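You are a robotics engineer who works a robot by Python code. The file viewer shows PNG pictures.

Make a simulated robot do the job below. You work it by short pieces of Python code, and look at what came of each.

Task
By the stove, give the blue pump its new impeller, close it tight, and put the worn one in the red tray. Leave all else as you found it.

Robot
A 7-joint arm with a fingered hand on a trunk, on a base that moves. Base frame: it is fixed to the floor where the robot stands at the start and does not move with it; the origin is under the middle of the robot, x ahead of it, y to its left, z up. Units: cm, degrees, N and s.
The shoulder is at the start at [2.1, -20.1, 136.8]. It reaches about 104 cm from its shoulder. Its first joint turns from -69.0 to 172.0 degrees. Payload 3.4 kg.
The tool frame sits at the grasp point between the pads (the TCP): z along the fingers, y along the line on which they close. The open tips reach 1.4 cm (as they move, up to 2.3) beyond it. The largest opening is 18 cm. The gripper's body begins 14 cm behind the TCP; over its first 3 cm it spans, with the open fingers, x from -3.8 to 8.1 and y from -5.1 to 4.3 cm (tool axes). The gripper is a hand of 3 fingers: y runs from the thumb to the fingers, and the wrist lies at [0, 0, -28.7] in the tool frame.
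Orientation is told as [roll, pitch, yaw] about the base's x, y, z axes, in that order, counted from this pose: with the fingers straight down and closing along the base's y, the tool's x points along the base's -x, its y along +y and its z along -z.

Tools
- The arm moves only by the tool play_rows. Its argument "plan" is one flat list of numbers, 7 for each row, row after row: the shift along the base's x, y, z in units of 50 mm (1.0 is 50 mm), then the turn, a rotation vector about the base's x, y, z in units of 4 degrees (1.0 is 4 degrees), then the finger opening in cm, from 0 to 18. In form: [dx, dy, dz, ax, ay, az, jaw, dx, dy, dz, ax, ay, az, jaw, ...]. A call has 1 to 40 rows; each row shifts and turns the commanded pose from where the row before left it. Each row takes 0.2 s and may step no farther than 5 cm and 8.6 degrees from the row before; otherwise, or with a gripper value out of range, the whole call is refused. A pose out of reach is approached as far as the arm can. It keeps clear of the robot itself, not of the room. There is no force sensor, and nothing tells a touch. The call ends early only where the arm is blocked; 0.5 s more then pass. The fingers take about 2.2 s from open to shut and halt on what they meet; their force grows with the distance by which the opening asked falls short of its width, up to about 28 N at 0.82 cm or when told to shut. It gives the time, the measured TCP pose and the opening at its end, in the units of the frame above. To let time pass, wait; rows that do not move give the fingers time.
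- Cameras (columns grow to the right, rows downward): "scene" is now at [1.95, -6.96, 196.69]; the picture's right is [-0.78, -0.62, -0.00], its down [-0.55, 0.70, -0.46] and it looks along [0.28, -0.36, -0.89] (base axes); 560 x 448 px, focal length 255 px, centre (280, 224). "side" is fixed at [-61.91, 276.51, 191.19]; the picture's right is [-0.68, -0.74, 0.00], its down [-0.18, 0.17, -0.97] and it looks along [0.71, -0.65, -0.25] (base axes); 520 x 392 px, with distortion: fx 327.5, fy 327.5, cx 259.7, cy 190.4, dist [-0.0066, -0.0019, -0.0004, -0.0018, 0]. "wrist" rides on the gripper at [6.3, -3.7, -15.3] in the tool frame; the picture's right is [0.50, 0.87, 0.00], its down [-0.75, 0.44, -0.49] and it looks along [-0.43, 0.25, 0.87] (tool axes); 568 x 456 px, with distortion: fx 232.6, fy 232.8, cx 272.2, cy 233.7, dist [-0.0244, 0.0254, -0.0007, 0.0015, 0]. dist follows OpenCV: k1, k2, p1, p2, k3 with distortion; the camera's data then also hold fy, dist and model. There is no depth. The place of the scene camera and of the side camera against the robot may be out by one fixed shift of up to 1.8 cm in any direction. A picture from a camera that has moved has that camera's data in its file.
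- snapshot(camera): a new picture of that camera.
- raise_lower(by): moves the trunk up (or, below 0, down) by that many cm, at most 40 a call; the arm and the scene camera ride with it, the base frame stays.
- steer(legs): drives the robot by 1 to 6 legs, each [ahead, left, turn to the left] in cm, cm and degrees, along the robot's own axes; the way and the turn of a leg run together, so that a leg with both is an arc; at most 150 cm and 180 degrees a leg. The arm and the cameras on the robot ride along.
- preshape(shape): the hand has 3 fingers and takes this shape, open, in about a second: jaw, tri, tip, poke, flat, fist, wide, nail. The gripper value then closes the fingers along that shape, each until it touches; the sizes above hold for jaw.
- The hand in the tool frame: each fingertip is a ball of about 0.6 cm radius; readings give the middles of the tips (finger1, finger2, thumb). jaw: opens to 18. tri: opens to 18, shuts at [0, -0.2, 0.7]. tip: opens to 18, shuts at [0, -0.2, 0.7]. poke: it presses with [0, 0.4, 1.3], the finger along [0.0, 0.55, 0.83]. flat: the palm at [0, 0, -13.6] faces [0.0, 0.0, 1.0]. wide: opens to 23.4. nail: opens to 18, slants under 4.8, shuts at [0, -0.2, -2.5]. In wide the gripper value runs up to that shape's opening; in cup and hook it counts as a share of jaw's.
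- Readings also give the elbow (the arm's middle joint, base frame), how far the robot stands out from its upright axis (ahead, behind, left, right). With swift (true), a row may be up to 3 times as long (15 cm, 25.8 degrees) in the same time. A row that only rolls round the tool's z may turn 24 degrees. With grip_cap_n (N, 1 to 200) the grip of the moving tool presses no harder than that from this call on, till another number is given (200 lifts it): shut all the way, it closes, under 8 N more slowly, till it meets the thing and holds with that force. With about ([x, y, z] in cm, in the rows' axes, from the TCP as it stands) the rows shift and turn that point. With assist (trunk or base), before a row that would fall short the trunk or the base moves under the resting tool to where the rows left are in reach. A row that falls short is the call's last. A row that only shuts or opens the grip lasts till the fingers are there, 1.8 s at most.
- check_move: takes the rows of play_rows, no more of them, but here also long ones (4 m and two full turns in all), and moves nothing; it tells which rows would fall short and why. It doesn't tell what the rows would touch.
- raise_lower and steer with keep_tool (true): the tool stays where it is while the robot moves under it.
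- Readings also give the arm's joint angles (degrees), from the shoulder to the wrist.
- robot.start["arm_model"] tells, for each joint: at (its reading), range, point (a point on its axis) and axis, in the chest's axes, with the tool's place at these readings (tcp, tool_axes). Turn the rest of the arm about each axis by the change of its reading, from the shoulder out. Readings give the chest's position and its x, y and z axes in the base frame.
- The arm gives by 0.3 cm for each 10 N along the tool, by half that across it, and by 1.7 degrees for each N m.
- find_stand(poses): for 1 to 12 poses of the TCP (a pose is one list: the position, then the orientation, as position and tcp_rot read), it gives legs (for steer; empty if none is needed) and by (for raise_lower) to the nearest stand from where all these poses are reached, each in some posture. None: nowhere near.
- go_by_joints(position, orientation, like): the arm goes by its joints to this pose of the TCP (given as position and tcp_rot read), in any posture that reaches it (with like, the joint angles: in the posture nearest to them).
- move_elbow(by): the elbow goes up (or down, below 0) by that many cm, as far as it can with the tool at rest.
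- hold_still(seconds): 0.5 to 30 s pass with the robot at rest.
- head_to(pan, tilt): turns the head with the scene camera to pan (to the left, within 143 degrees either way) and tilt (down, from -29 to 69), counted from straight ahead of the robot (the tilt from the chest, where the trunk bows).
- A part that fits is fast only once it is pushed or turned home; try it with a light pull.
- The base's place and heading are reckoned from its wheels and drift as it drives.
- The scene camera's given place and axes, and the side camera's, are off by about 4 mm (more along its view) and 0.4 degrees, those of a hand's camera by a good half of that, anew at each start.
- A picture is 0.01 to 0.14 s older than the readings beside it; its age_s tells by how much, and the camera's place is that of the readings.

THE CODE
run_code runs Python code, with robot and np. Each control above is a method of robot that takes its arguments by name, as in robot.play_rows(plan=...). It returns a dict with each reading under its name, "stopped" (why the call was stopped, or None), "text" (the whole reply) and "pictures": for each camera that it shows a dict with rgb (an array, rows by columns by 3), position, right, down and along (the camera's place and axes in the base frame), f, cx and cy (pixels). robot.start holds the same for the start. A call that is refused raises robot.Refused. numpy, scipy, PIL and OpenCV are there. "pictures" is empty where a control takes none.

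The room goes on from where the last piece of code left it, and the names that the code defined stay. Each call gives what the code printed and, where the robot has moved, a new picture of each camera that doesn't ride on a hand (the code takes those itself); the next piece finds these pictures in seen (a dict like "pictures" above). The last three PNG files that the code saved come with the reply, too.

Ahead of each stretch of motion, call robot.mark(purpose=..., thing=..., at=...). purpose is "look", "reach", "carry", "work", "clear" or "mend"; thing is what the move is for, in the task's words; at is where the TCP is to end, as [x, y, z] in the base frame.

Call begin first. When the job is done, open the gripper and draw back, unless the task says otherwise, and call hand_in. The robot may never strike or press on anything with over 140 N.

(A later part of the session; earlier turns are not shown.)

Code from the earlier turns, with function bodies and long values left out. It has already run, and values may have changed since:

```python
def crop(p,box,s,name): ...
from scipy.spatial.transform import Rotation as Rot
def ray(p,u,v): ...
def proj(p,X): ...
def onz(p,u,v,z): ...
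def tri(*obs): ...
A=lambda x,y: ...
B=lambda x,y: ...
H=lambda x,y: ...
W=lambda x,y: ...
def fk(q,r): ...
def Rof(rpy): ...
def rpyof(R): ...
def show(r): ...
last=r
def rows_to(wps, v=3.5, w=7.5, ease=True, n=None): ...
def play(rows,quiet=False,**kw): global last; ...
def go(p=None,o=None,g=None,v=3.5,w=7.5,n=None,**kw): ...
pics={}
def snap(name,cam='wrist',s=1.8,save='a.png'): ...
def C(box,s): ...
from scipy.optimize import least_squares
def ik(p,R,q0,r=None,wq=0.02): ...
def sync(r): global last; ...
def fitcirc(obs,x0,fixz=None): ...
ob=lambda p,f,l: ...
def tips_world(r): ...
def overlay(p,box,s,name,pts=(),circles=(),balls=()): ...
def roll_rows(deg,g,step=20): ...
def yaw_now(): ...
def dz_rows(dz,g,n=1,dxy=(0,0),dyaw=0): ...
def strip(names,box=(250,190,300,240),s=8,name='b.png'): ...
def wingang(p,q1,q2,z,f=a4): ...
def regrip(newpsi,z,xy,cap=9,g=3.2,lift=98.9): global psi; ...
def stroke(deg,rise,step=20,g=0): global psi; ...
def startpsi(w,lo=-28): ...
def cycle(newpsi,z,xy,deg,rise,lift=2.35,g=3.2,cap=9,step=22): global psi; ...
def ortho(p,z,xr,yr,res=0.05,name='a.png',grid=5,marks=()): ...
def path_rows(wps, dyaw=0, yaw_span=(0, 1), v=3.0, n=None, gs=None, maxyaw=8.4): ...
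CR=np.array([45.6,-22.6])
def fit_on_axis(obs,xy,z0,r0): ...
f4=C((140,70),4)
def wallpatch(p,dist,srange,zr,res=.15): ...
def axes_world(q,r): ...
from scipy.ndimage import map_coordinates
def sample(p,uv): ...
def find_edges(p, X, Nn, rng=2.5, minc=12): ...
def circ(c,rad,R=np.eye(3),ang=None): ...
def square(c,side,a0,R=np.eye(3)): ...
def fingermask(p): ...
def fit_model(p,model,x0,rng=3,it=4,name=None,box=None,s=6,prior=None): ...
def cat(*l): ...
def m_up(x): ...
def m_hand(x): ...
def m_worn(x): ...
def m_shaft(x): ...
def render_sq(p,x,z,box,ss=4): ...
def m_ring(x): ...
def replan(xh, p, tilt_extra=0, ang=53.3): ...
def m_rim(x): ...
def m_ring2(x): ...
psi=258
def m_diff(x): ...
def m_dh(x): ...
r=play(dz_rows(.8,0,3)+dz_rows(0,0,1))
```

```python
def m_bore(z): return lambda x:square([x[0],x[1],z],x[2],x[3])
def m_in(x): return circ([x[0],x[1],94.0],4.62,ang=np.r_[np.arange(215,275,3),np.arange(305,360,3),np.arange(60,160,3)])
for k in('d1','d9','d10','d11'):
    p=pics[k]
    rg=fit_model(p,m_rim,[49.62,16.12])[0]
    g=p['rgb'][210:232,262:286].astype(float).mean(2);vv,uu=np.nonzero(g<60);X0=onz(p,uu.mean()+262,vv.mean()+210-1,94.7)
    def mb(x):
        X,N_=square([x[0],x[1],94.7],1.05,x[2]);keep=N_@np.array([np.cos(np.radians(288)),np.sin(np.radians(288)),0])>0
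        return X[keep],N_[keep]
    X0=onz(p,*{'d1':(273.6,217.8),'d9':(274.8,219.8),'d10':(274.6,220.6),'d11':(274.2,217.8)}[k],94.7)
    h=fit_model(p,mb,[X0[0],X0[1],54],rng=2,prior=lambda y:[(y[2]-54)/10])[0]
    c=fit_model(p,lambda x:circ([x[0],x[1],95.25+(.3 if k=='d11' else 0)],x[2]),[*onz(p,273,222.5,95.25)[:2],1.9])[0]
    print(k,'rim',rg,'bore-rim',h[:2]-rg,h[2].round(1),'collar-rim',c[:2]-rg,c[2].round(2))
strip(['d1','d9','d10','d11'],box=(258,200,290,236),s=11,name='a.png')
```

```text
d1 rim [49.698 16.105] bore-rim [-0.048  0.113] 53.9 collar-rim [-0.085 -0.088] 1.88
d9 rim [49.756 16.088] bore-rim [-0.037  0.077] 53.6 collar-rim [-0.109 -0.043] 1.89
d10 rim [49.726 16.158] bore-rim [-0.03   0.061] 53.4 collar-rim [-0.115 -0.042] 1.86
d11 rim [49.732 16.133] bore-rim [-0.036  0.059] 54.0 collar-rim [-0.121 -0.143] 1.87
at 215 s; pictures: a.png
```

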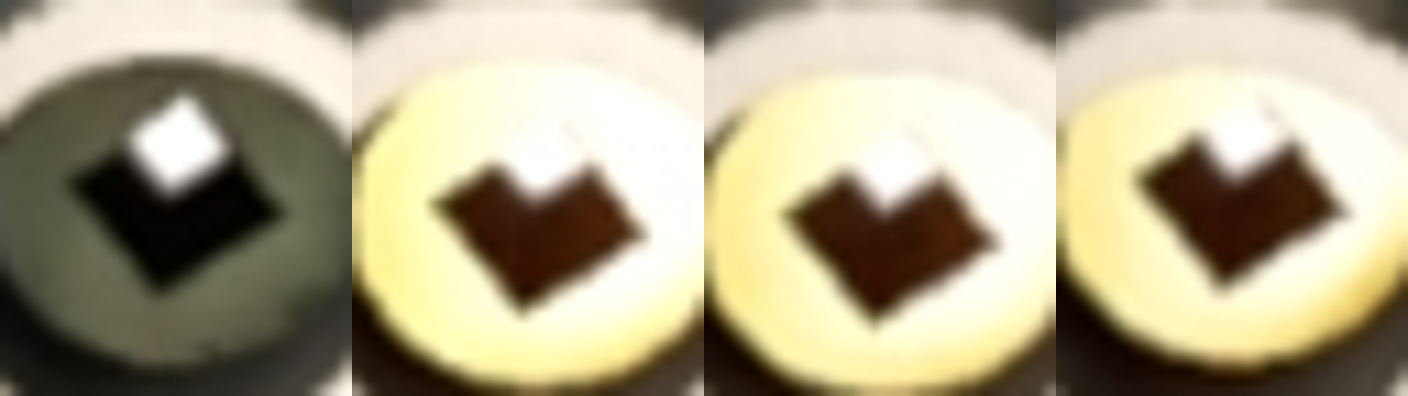

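```python
play(dz_rows(2.3,0,2)+dz_rows(-2.0,0,3,dxy=(.05,-.02))+dz_rows(-.8,0,2)+dz_rows(-.85,0,3)+dz_rows(0,0,2),grip_cap_n=20);print(last['fingertips'])
snap('d12',save=None)
r=play(dz_rows(.95,0,3)+dz_rows(0,0,2));snap('d13',save=None)
def shift(pa,pb,box,mask=None):
    a_=pa['rgb'].astype(np.float32).mean(2)
    b_=pb['rgb'].astype(np.float32).mean(2)
    v,u=np.mgrid[box[1]:box[3],box[0]:box[2]].astype(float);A_=a_[box[1]:box[3],box[0]:box[2]]
    best=None
    for dv in(-3,0,3):
        s=least_squares(lambda x:((x[2]*map_coordinates(b_,[v+x[1],u+x[0]],order=1)+x[3])-A_).ravel(),[0.1,dv+.1,1,0],loss='soft_l1',f_scale=8,diff_step=None,x_scale=[1,1,.1,10])
        if best is None or s.cost<best.cost:best=s
    return best.x[:2].round(2)
for k in('d9','d10','d11','d12','d13'):
    print(k,'housing ear/stud',shift(pics['d1'],pics[k],(243,272,266,298)),'collar',shift(pics['d1'],pics[k],(255,236,292,249)),'bore',shift(pics['d9'],pics[k],(265,215,285,230)))
strip(['d1','d12','d13'],box=(225,140,325,275),s=4,name='a.png')
```

```text
{'t': 217.9, 'stopped': None, 'position': [49.48, 16.26, 94.43], 'tcp_rot': [0.4, -0.1, -101.9], 'gripper_width': 3.34, 'joint angles': [82.2, 22.3, -98.3, 75.9, -95.1, 77.3, -113.2], 'elbow': [32.02, -13.41, 131.45]}
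  cmd [49.47 16.1  93.6 ] [   0.    0. -102.] 0
[[1.71, 1.03, 0.62], [-1.88, 1.25, 0.68], [-0.02, -2.16, 0.55]]
{'t': 219.0, 'stopped': None, 'position': [49.49, 16.29, 94.5], 'tcp_rot': [0.2, -0.3, -101.9], 'gripper_width': 3.32, 'joint angles': [82.4, 22.5, -98.2, 76.3, -95.0, 77.5, -113.0], 'elbow': [32.1, -13.63, 131.6]}
  cmd [49.47 16.1  94.55] [   0.    0. -102.] 0
d9 housing ear/stud [0.87 0.77] collar [0.61 0.81] bore [ 0. -0.]
d10 housing ear/stud [0.71 1.65] collar [0.41 1.83] bore [-0.08  0.93]
d11 housing ear/stud [ 0.77 -1.74] collar [0.14 0.92] bore [-0.3  -2.19]
d12 housing ear/stud [0.53 2.35] collar [0.7  2.68] bore [0.04 1.06]
d13 housing ear/stud [0.73 1.27] collar [1.15 1.88] bore [-0.14  0.05]
at 219 s; pictures: scene, side, a.png
```

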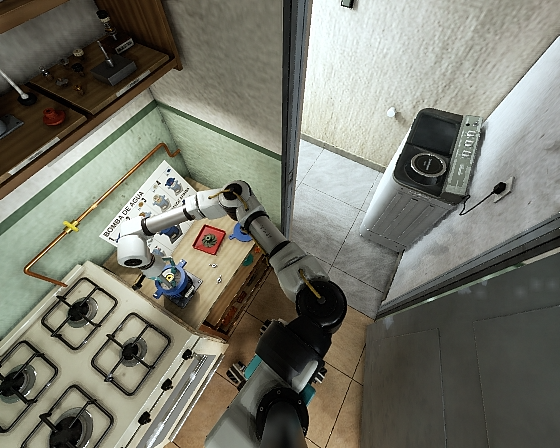

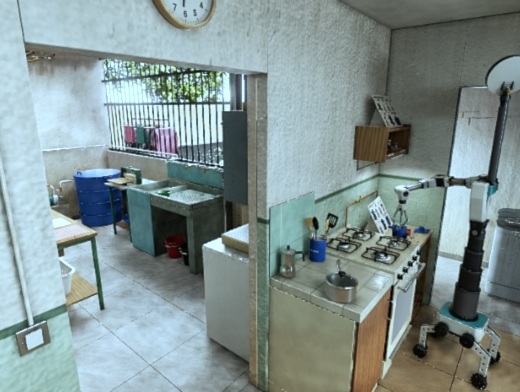

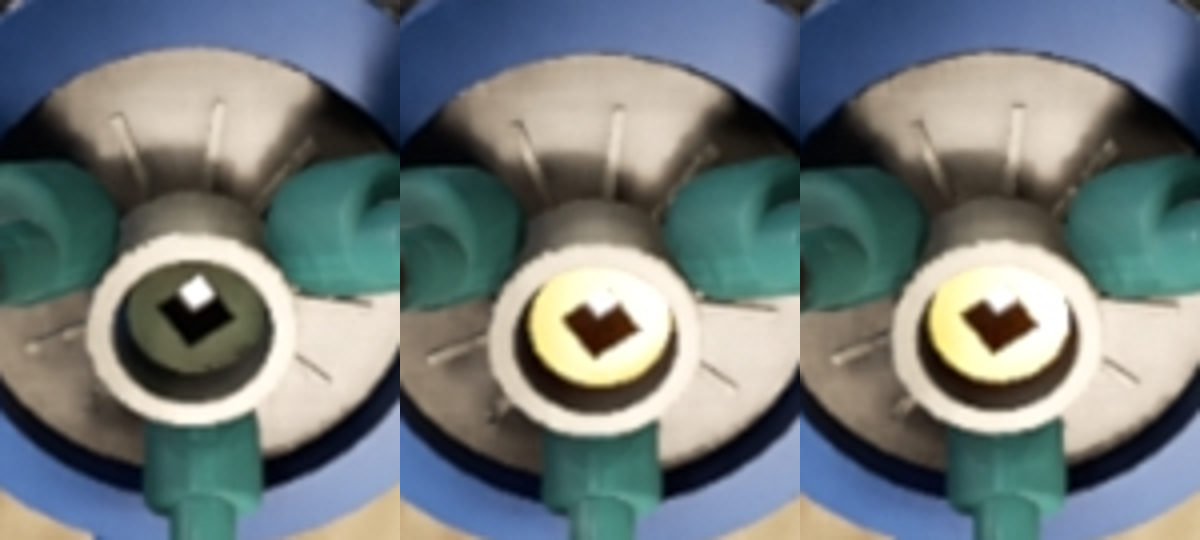

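```python
play(dz_rows(-.4,0,2),quiet=True)
robot.mark(purpose='clear',thing='diffuser',at=[49.5,16.1,99])
play(dz_rows(.15,0,1)+[[0,0,0,0,0,0,5.4]],quiet=True);print(last['gripper_width'])
robot.mark(purpose='reach',thing='pump cover',at=[*CR,83.1])
d=-5
r=play(path_rows([[49.5,16.0,98.6],[49.2,12,100.3],[48.2,2,99.5]],dyaw=d,yaw_span=(.3,1),v=3.3,gs=([0,.5,1],[5.4,5.4,7.0])));psi+=d
p=snap('d14',save=None)
u,v=proj(p,[49.55,16.2,94.7])[0];print(u,v)
crop(p,(int(u)-70,max(0,int(v)-70),int(u)+70,int(v)+70),6,'a.png');crop(p,(int(u)-18,int(v)-18,int(u)+18,int(v)+18),20,'b.png')
```

```text
5.17
{'t': 223.9, 'stopped': None, 'position': [48.27, 2.13, 99.32], 'tcp_rot': [0.1, 0.0, -106.4], 'gripper_width': 6.98, 'joint angles': [87.4, 41.9, -98.1, 88.2, -92.2, 79.9, -116.6], 'elbow': [26.04, -24.91, 134.61]}
  cmd [48.2  2.  99.5] [   0.    0. -107.] 7.0
347.2481054138364 -15.265739280660256
at 224 s; pictures: scene, side, a.png, b.png
```

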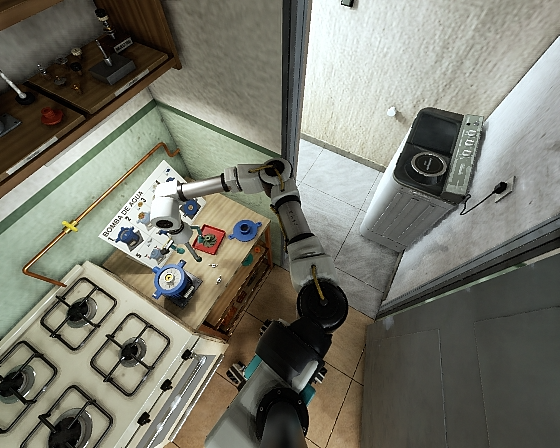

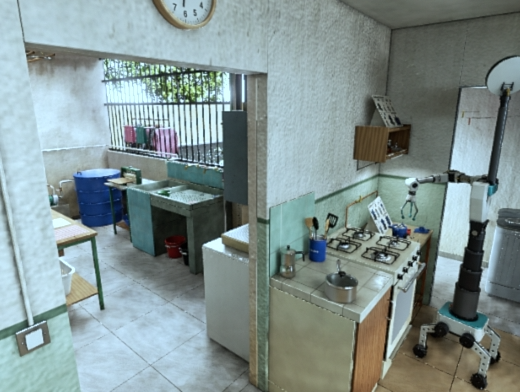

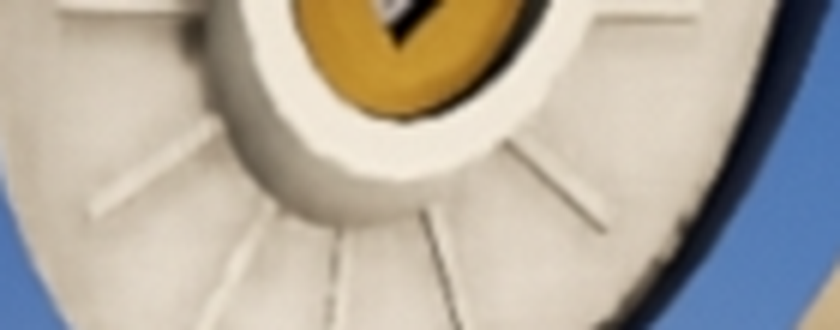

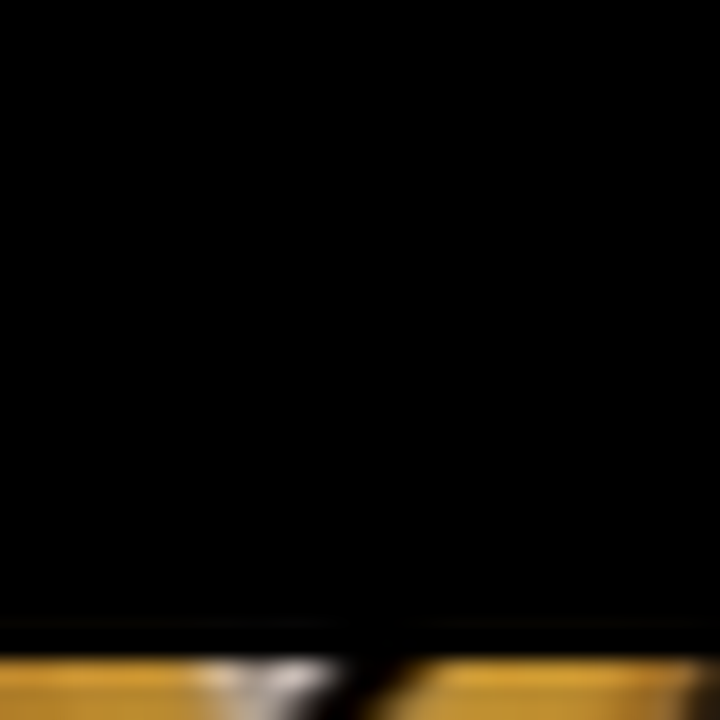

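```python
p=pics['d14'];crop(p,(330,0,360,16),30,'a.png')
fq=C((int(u)-70,0),6);fr=C((258,200),11)
def corner_eq(p,tip,bore):
    a_=onz(p,*tip,94.65);b_=onz(p,*bore,94.65);v=(a_-p['position']);t=v[:2]/-v[2]
    dirc=np.array([np.cos(np.radians(278)),np.sin(np.radians(278))])
    return (b_-a_)[:2]@dirc-.36,t@dirc
e1=corner_eq(p,fq(391,27),fq(398,50));e2=corner_eq(pics['d9'],fr(536-352,205),fr(522-352,318));e0=corner_eq(pics['d1'],fr(170,200),fr(160,296))
print(e1,e2,e0,'worn depth',e0[0]/e0[1])
print('new: depth, lateral',np.linalg.solve([[e1[1],1],[e2[1],1]],[e1[0],e2[0]]))
```

```text
(np.float64(-0.19909037059396198), np.float64(-0.289653282923936)) (np.float64(0.49237750021459226), np.float64(0.47528077030941374)) (np.float64(0.3607866042957413), np.float64(0.46737981094747333)) worn depth 0.7719345077493911
new: depth, lateral [0.904 0.063]
at 224 s; pictures: a.png
```

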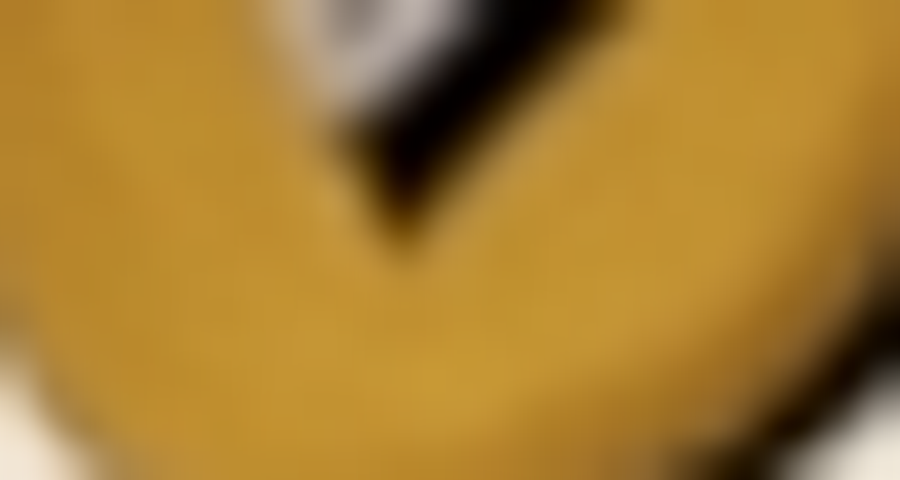

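```python
d=245-psi
r=play(path_rows([[46.5,-12,95.5],[45.6,-21.8,90],[45.58,-22.55,87]],dyaw=d,yaw_span=(0,.8),v=3.4),quiet=True);psi+=d
p=snap('c4',save=None)
def m_cov(x,zt): return cat(circ([x[0],x[1],zt+3.0],2.6),circ([x[0],x[1],zt],6.03))
x=fit_model(p,lambda x:m_cov(x,81.15),[45.55,-22.65],name='b.png',box=(180,90,370,290),s=4);print(x)
assert np.linalg.norm(x[0]-CR)<.5
play(path_rows([[45.58,-22.58,83.15]],v=1.6),quiet=True)
r=play([[0,0,0,0,0,0,0],[0,0,0,0,0,0,0]],grip_cap_n=20);print(r['fingertips'])
snap('c5',save=None);strip(['c3','c5'],box=(190,85,360,295),s=4,name='a.png')
```

```text
(array([ 45.773, -22.681]), 130, 0.3920458949422122)
{'t': 230.5, 'stopped': None, 'position': [45.61, -22.46, 82.92], 'tcp_rot': [0.2, -0.1, -114.8], 'gripper_width': 4.73, 'joint angles': [72.0, 59.9, -102.0, 74.3, -92.4, 60.7, -138.8], 'elbow': [16.19, -33.63, 129.43]}
  cmd [ 45.58 -22.58  83.15] [   0.    0. -115.] 0
[[2.45, 1.43, 0.7], [-2.61, 1.61, 0.67], [0.04, -2.78, 0.67]]
at 230 s; pictures: scene, side, b.png, a.png
```

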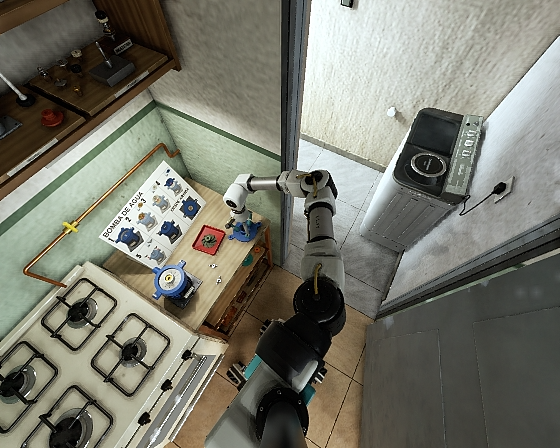

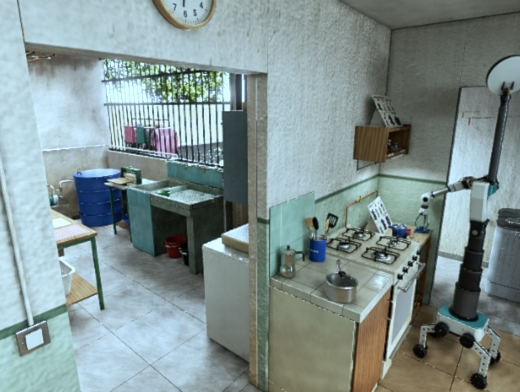

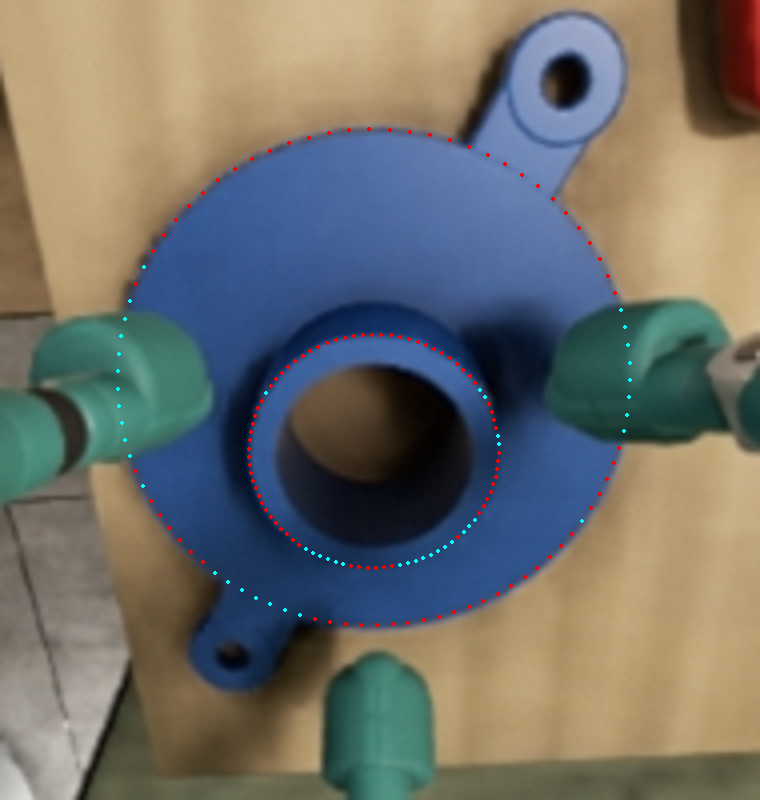

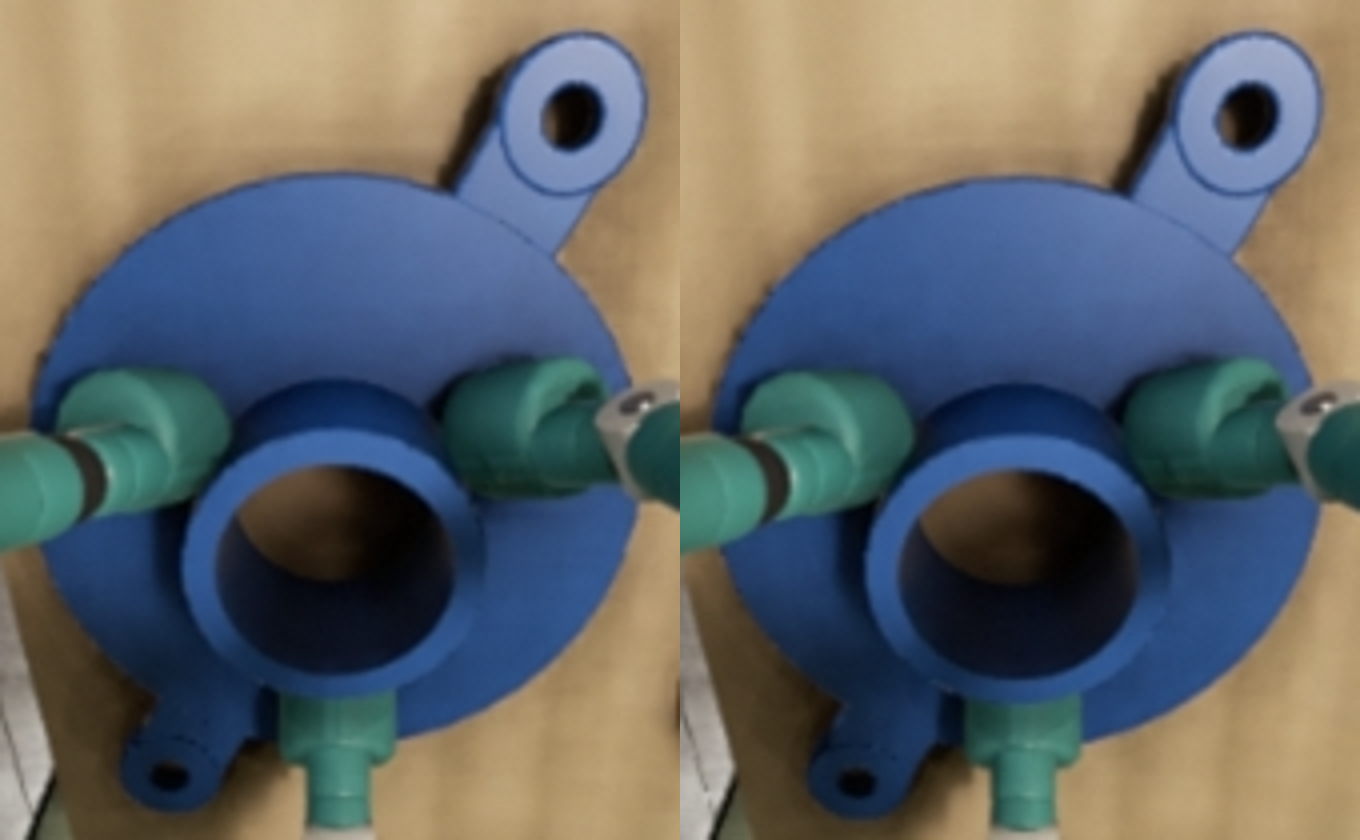

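```python
robot.mark(purpose='carry',thing='pump cover',at=[49.54,16.16,96.6])
d=278-psi
rows=path_rows([[45.6,-22.4,87.5],[46.3,-14,97],[48.3,3,102.3],[49.45,15.2,102],[49.54,16.16,99.3]],dyaw=d,yaw_span=(.15,.8),v=3.2)
r=play(rows);psi+=d;print(r['fingertips'])
p=snap('c6',save=None);strip(['c1','c6'],box=(190,80,370,300),s=4,name='a.png')
```

```text
{'t': 234.9, 'stopped': None, 'position': [49.4, 16.15, 99.46], 'tcp_rot': [0.2, 0.2, -81.6], 'gripper_width': 4.73, 'joint angles': [86.4, 23.7, -97.3, 78.9, -92.0, 80.4, -132.7], 'elbow': [32.18, -14.73, 134.22]}
  cmd [49.54 16.16 99.3 ] [  0.   0. -82.] 0.0
[[2.25, 1.41, 0.66], [-2.61, 1.61, 0.67], [0.04, -2.78, 0.67]]
at 235 s; pictures: scene, side, a.png
```

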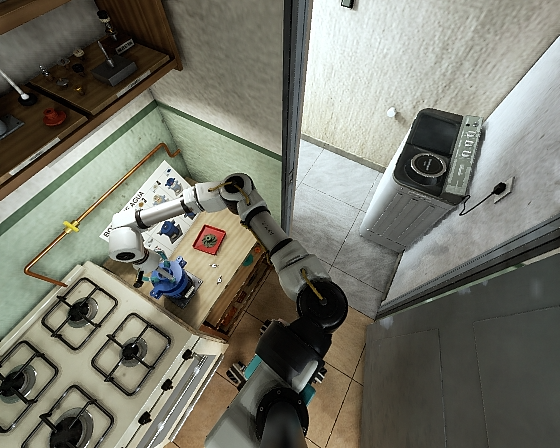

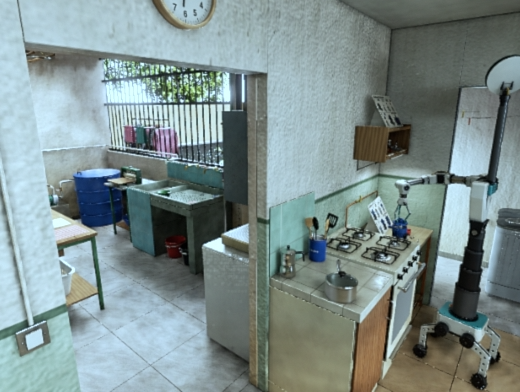

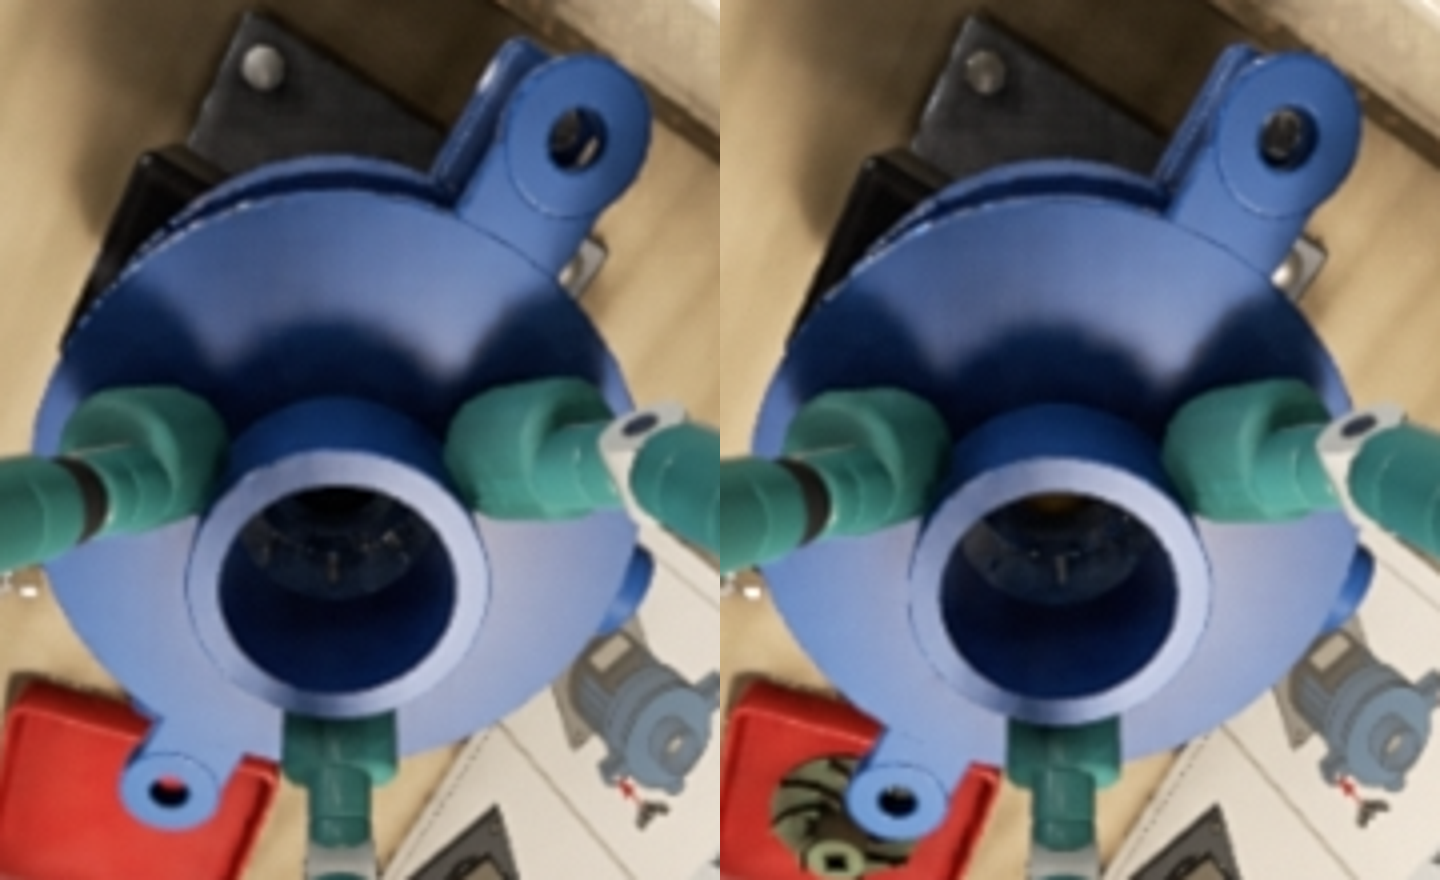

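```python
def m_cover(x,dims=(2.6,2.03,6.03,7.82,1.1,.42,3.0)):
    R=Rot.from_rotvec(np.radians([x[3],x[4],0])).as_matrix();c=np.array(x[:3]);a_=np.radians(x[5]);e=R@np.array([np.cos(a_),np.sin(a_),0])
    return cat(circ(c+dims[6]*R[:,2],dims[0],R),circ(c+dims[6]*R[:,2],dims[1],R),circ(c,dims[2],R),*[circ(c+s*dims[3]*e,rad,R,np.arange(0,360,10)) for s in(1,-1) for rad in dims[4:6]])
c1=pics['c1']
y=fit_model(c1,lambda x:m_cover([x[0],x[1],97.35,x[2],x[3],x[4]],x[5:]),[49.6,16.1,0,0,98,2.6,2.03,6.03,7.82,1.1,.42,3.0],name='a.png',box=(190,80,370,300),s=4);print(y)
dims=y[0][5:]
res={}
for k,z in(('c0',94.7),('c1',97.35),('c6',97.5)):
    res[k]=fit_model(pics[k],lambda x:m_cover(x,dims),[49.6,16.1,z,0,0,98 if k!='c6' else 99],name='b.png',box=(190,80,370,300),s=4)[0];print(k,res[k],'cam',pics[k]['position'])
for nm,box,z in(('housing ear',(298,88,322,122),94),('bolt',(245,80,268,108),80.5),('box',(205,115,235,150),88),('outlet',(343,216,358,240),92)):
    s=shift(c1,pics['c6'],box);cu=np.array([(box[0]+box[2])/2,(box[1]+box[3])/2])
    print(nm,s,(onz(pics['c6'],*(cu+s),z)-onz(c1,*cu,z))[:2])
```

```text
(array([49.825, 15.96 ,  0.19 ,  0.216, 98.741,  2.571,  2.034,  6.051,
        7.876,  1.189,  0.474,  2.924]), 345, 0.17519567196014393)
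c0 [49.797 16.097 94.858 -0.279 -0.353 98.55 ] cam [ 45.    21.92 111.82]
c1 [49.826 15.96  97.35   0.184  0.2   98.733] cam [ 45.04  21.76 114.33]
c6 [ 49.685  16.083  97.786   0.086   0.489 100.297] cam [ 44.84  21.9  114.68]
housing ear [0.07 2.21] [-0.047  0.111]
bolt [0.53 1.53] [-0.064  0.121]
box [0.71 1.27] [-0.099  0.07 ]
outlet [0.12 0.07] [0.041 0.142]
at 235 s; pictures: a.png, b.png
```

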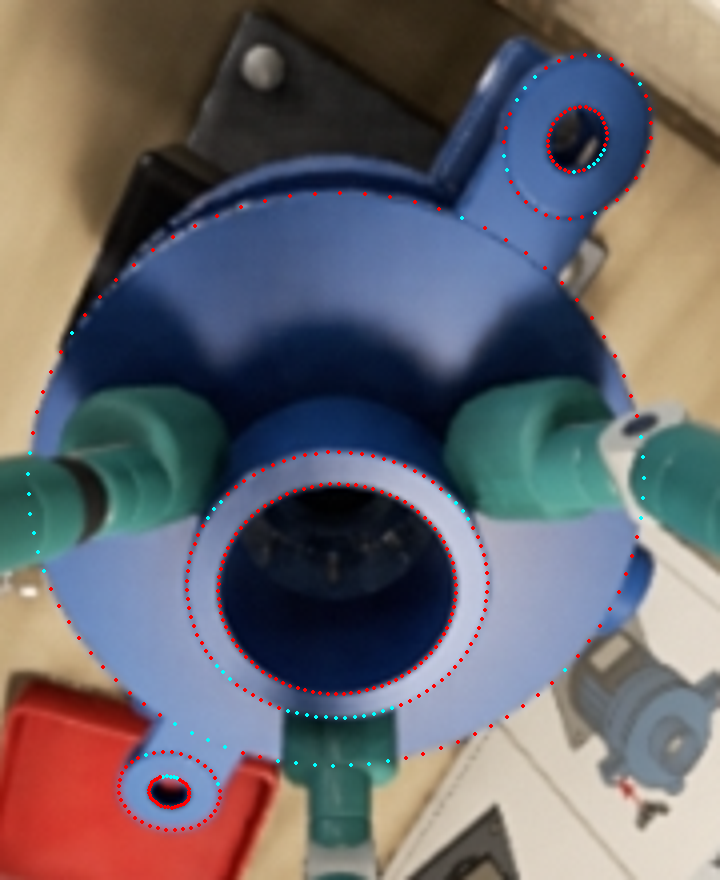

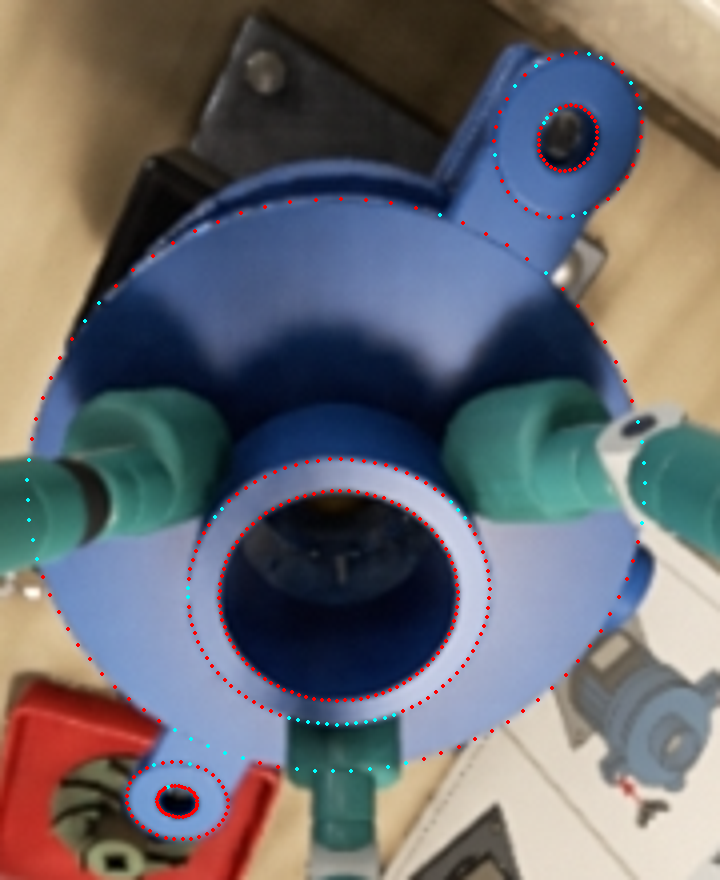

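```python
robot.mark(purpose='work',thing='pump cover onto the studs',at=[49.63,16.15,96.4])
r=play(dz_rows(-.3,0,1,dxy=(.09,-.01),dyaw=-1.6)+dz_rows(-1.9,0,6));psi-=1.6;print(r['fingertips'])
p=snap('c7',save=None);strip(['c0','c7'],box=(190,80,370,300),s=4,name='a.png')
```

```text
{'t': 236.5, 'stopped': None, 'position': [49.61, 16.19, 98.07], 'tcp_rot': [0.5, -0.1, -83.5], 'gripper_width': 4.79, 'joint angles': [85.3, 23.0, -97.7, 77.5, -92.9, 79.5, -131.2], 'elbow': [32.07, -13.94, 133.41]}
  cmd [49.63 16.15 97.1 ] [  0.    0.  -83.6] 0
[[2.26, 1.4, 0.61], [-2.61, 1.61, 0.67], [0.04, -2.78, 0.67]]
at 237 s; pictures: scene, side, a.png
```

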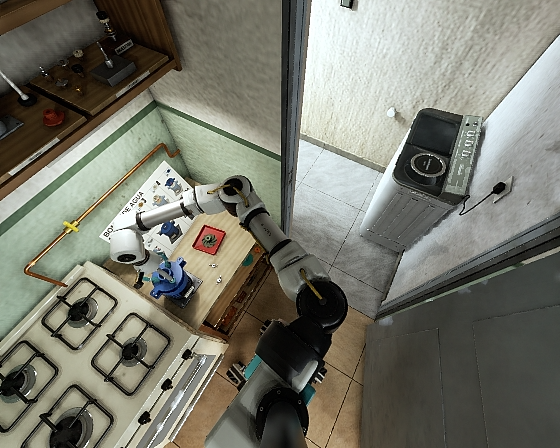

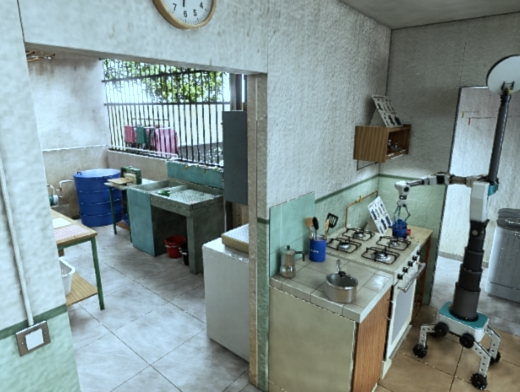

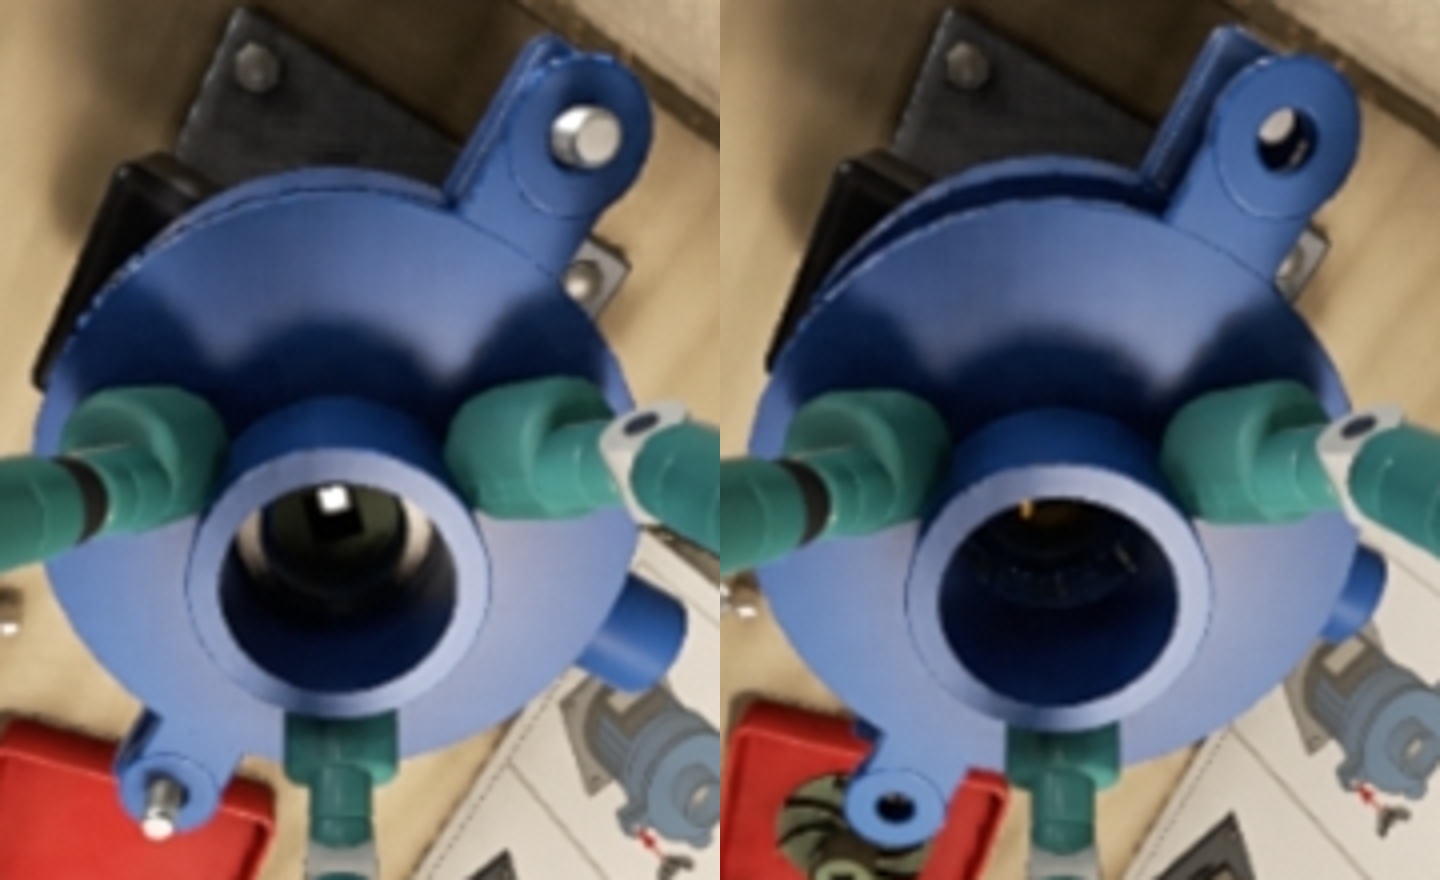

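```python
robot.mark(purpose='mend',thing='pump cover',at=[49.63,16.35,98.4])
c7=pics['c7']
x=fit_model(c7,lambda x:m_cover(x,dims),[49.7,15.9,96.6,0,0,98.5],name='b.png',box=(190,80,370,300),s=4)[0];print(x)
fa=C((190,80),4)
e=np.array([np.cos(np.radians(x[5])),np.sin(np.radians(x[5]))])
print('holes',x[:2]+dims[3]*e,x[:2]-dims[3]*e)
c0=pics['c0'];x0=res['c0'];e0=np.array([np.cos(np.radians(x0[5])),np.sin(np.radians(x0[5]))])
print('c0 holes',x0[:2]+dims[3]*e0,x0[:2]-dims[3]*e0,'studs',onz(c0,*fa(595,137),96.05),onz(c0,*fa(157,826),96.05))
for nm,box,z in(('housing ear',(300,85,325,122),94),('bolt',(245,80,268,108),80.5),('box',(203,115,230,150),88)):
    s=shift(c1,c7,box);cu=np.array([(box[0]+box[2])/2,(box[1]+box[3])/2])
    print(nm,s,(onz(c7,*(cu+s),z)-onz(c1,*cu,z))[:2])
strip(['c1','c6','c7'],box=(315,95,355,135),s=10,name='a.png')
strip(['c1','c6','c7'],box=(214,260,254,300),s=10,name='c.png')
r=play(dz_rows(1.35,0,3)+dz_rows(0,0,1))
p=snap('c8',save=None)
print(fit_model(p,lambda x:m_cover(x,dims),[49.7,15.9,97,0,0,98.5])[0])
strip(['c1','c7','c8'],box=(315,95,355,135),s=10,name='b.png')
```

```text
[49.915 16.03  96.757 -0.403  0.569 98.354]
holes [48.771 23.823] [51.059  8.237]
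c0 holes [48.626 23.886] [50.968  8.309] studs [48.529 23.931 96.05 ] [50.867  8.282 96.05 ]
housing ear [-2.23 -1.66] [0.01  0.151]
bolt [-0.18  2.29] [0.51  0.173]
box [-3.63  0.6 ] [-0.057  0.341]
{'t': 237.5, 'stopped': None, 'position': [49.64, 16.23, 98.31], 'tcp_rot': [0.2, 0.0, -83.5], 'gripper_width': 4.75, 'joint angles': [85.5, 23.0, -97.6, 77.7, -92.7, 79.9, -131.1], 'elbow': [32.2, -14.27, 133.62]}
  cmd [49.63 16.15 98.45] [  0.    0.  -83.6] 0
[49.967 15.934 96.768 -0.417  0.803 98.496]
at 237 s; pictures: scene, side, a.png, c.png, b.png
```

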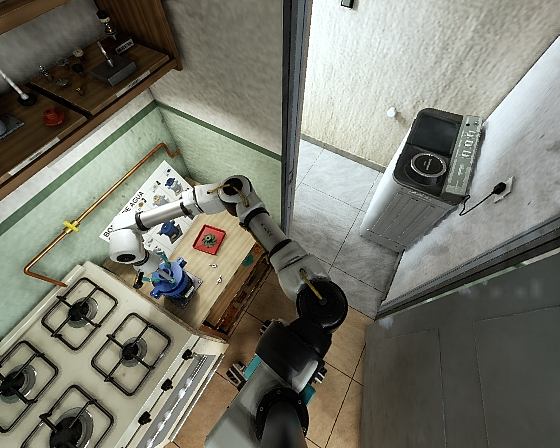

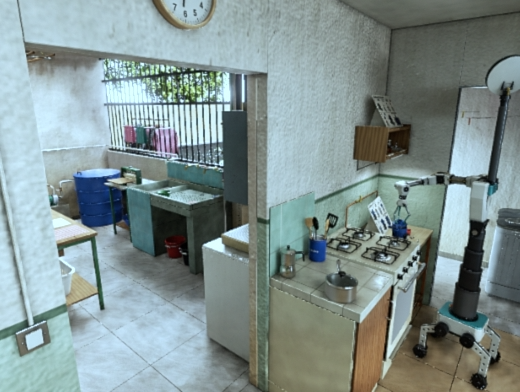

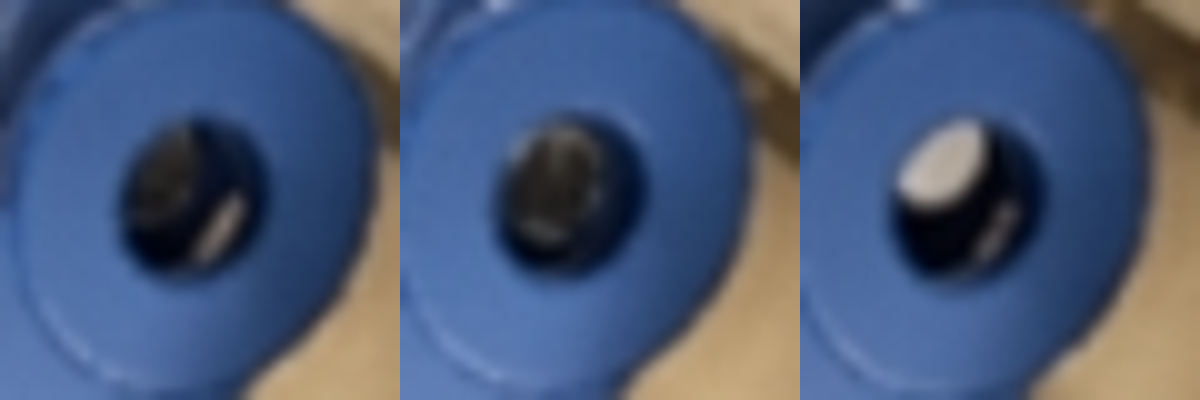

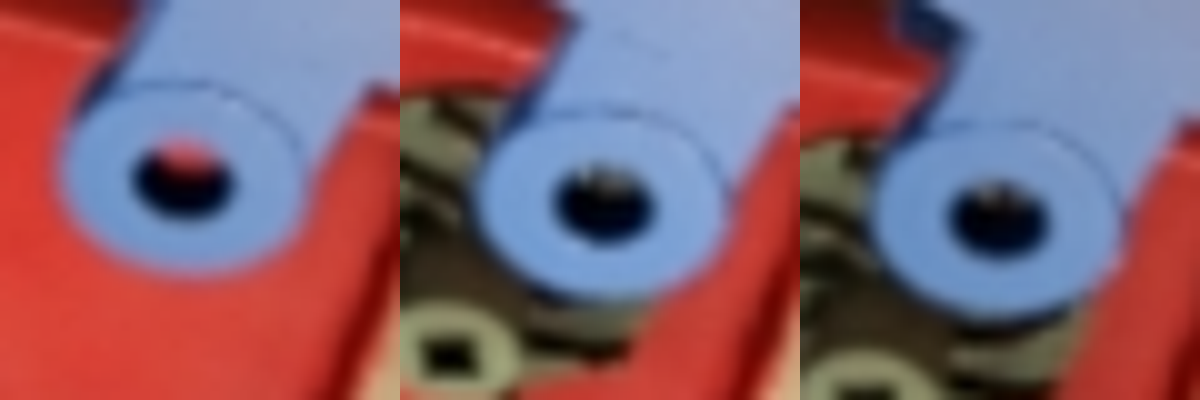

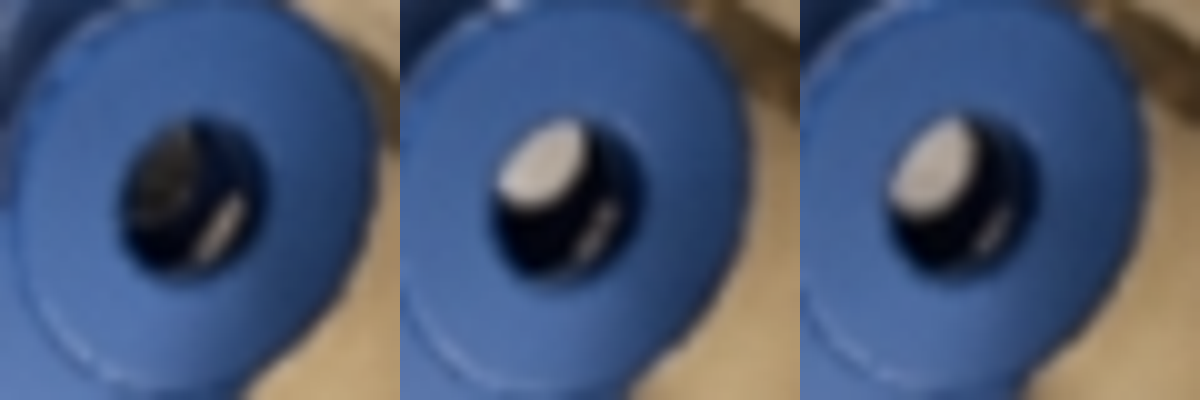

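```python
c8=pics['c8'];fb=C((315,95),10)
st=fit_model(pics['w29'],lambda x:circ([x[0],x[1],96.05],x[2]),[*onz(pics['w29'],*f4(743,160),96.05)[:2],.3],rng=1.5);print('stud top',st)
st=fit_model(pics['d0'],lambda x:circ([x[0],x[1],96.05],x[2]),[*onz(pics['d0'],*C((170,90),5)(621,39),96.05)[:2],.3],rng=1.5);print('stud top',st)
rs=st[0][2]
x=fit_model(c8,lambda x:m_cover(x,dims),[49.9,15.9,96.8,0,0,98.5])[0];e=np.array([np.cos(np.radians(x[5])),np.sin(np.radians(x[5]))])
hole=fit_model(c8,lambda y:cat(circ([y[0],y[1],x[2]],dims[4]),circ([y[0],y[1],x[2]],dims[5])),x[:2]+dims[3]*e)[0]
pts=ob(c8,fb,[(172,125),(176,155),(165,187),(143,211),(117,220),(97,210)])
s=least_squares(lambda y:[np.linalg.norm(onz(p_,u_,v_,96.05)[:2]-y)-rs for p_,u_,v_ in pts],hole+[-.2,.2]);print('stud',s.x,s.fun,'hole',hole,'err',s.x-hole)
# the same in the picture with the cover seated
hole0=fit_model(c0,lambda y:circ([y[0],y[1],94.8],dims[4]),[48.63,23.89])[0]
stud0=fit_model(c0,lambda y:circ([y[0],y[1],96.05],rs),[48.53,23.93],rng=1.5)[0];print('seated',stud0-hole0)
hole1=fit_model(c0,lambda y:circ([y[0],y[1],94.8],dims[4]),[50.9,8.3])[0]
stud1=onz(c0,*fa(157,826),96.05)[:2];print('seated near',stud1-hole1,'stud line',np.degrees(np.arctan2(*(stud0-stud1)[::-1])),'cover now',x[5])
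```

```text
stud top (array([48.575, 23.886,  0.321]), 86, 0.09950051629321252)
stud top (array([48.468, 23.98 ,  0.313]), 76, 0.09837017507543186)
stud [48.605 23.803] [ 0.036  0.003 -0.019 -0.004  0.024  0.015] hole [48.8   23.722] err [-0.195  0.081]
seated [-0.016 -0.   ]
seated near [-0.162  0.11 ] stud line 98.24167859599176 cover now 98.49491409226542
at 237 s; pictures: none, as the robot has not moved
```

```python
r=play(dz_rows(.1,0,1,dxy=(-.21,.12))+dz_rows(0,0,1)+dz_rows(-.75,0,3));print(r['fingertips'])
p=snap('c9',save=None)
print(fit_model(p,lambda x:m_cover(x,dims),[49.7,16.05,96.3,0,0,98.5])[0])
strip(['c8','c9'],box=(315,95,355,135),s=10,name='b.png');strip(['c8','c9'],box=(214,260,254,300),s=10,name='c.png')
```

```text
{'t': 238.9, 'stopped': None, 'position': [49.6, 16.41, 97.69], 'tcp_rot': [0.2, 0.1, -83.5], 'gripper_width': 4.75, 'joint angles': [85.1, 23.1, -97.7, 78.0, -93.0, 79.4, -130.8], 'elbow': [32.0, -13.88, 133.4]}
  cmd [49.42 16.27 97.8 ] [  0.    0.  -83.6] 0
[[2.26, 1.4, 0.61], [-2.61, 1.61, 0.67], [0.04, -2.78, 0.67]]
[49.906 16.181 96.223 -0.126  0.685 98.168]
at 239 s; pictures: scene, side, b.png, c.png
```

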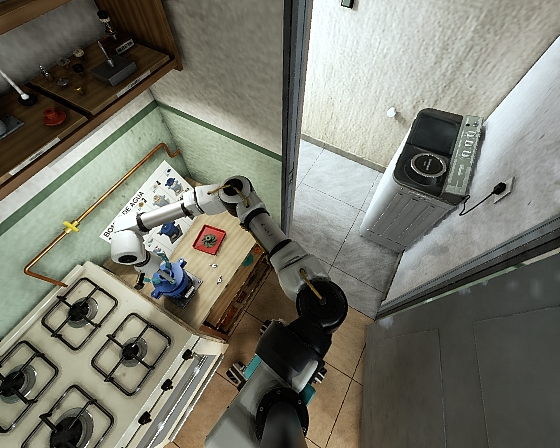

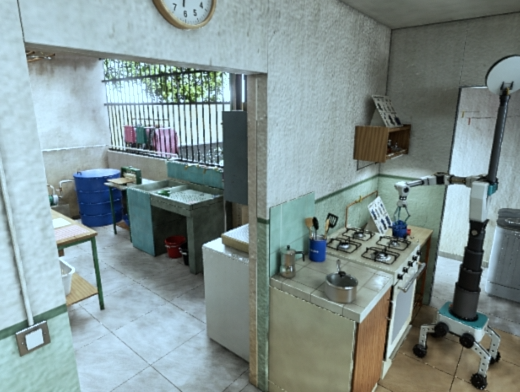

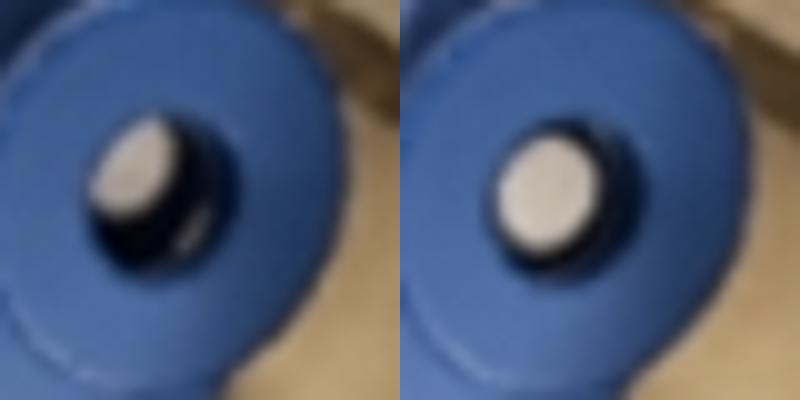

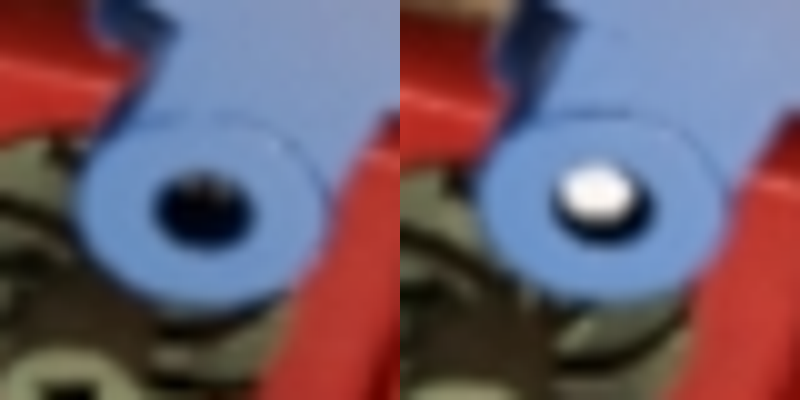

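```python
robot.mark(purpose='work',thing='pump cover',at=[49.4,16.27,96.3])
r=play(dz_rows(-.5,0,2,dxy=(-.07,0))+dz_rows(-1.2,0,4)+dz_rows(0,0,1));print(r['fingertips'])
p=snap('c10',save=None)
print(fit_model(p,lambda x:m_cover(x,dims),[49.8,16.15,94.9,0,0,98.5])[0])
strip(['c0','c10'],box=(190,80,370,300),s=4,name='a.png')
```

```text
{'t': 240.4, 'stopped': None, 'position': [49.28, 16.44, 96.23], 'tcp_rot': [0.3, 0.1, -83.5], 'gripper_width': 4.76, 'joint angles': [83.9, 22.8, -98.2, 77.6, -93.9, 78.2, -130.8], 'elbow': [31.92, -13.97, 132.59]}
  cmd [49.35 16.27 96.1 ] [  0.    0.  -83.6] 0
[[2.26, 1.4, 0.61], [-2.61, 1.61, 0.67], [0.04, -2.78, 0.67]]
[49.529 16.267 94.773 -0.126 -0.314 98.32 ]
at 240 s; pictures: scene, side, a.png
```

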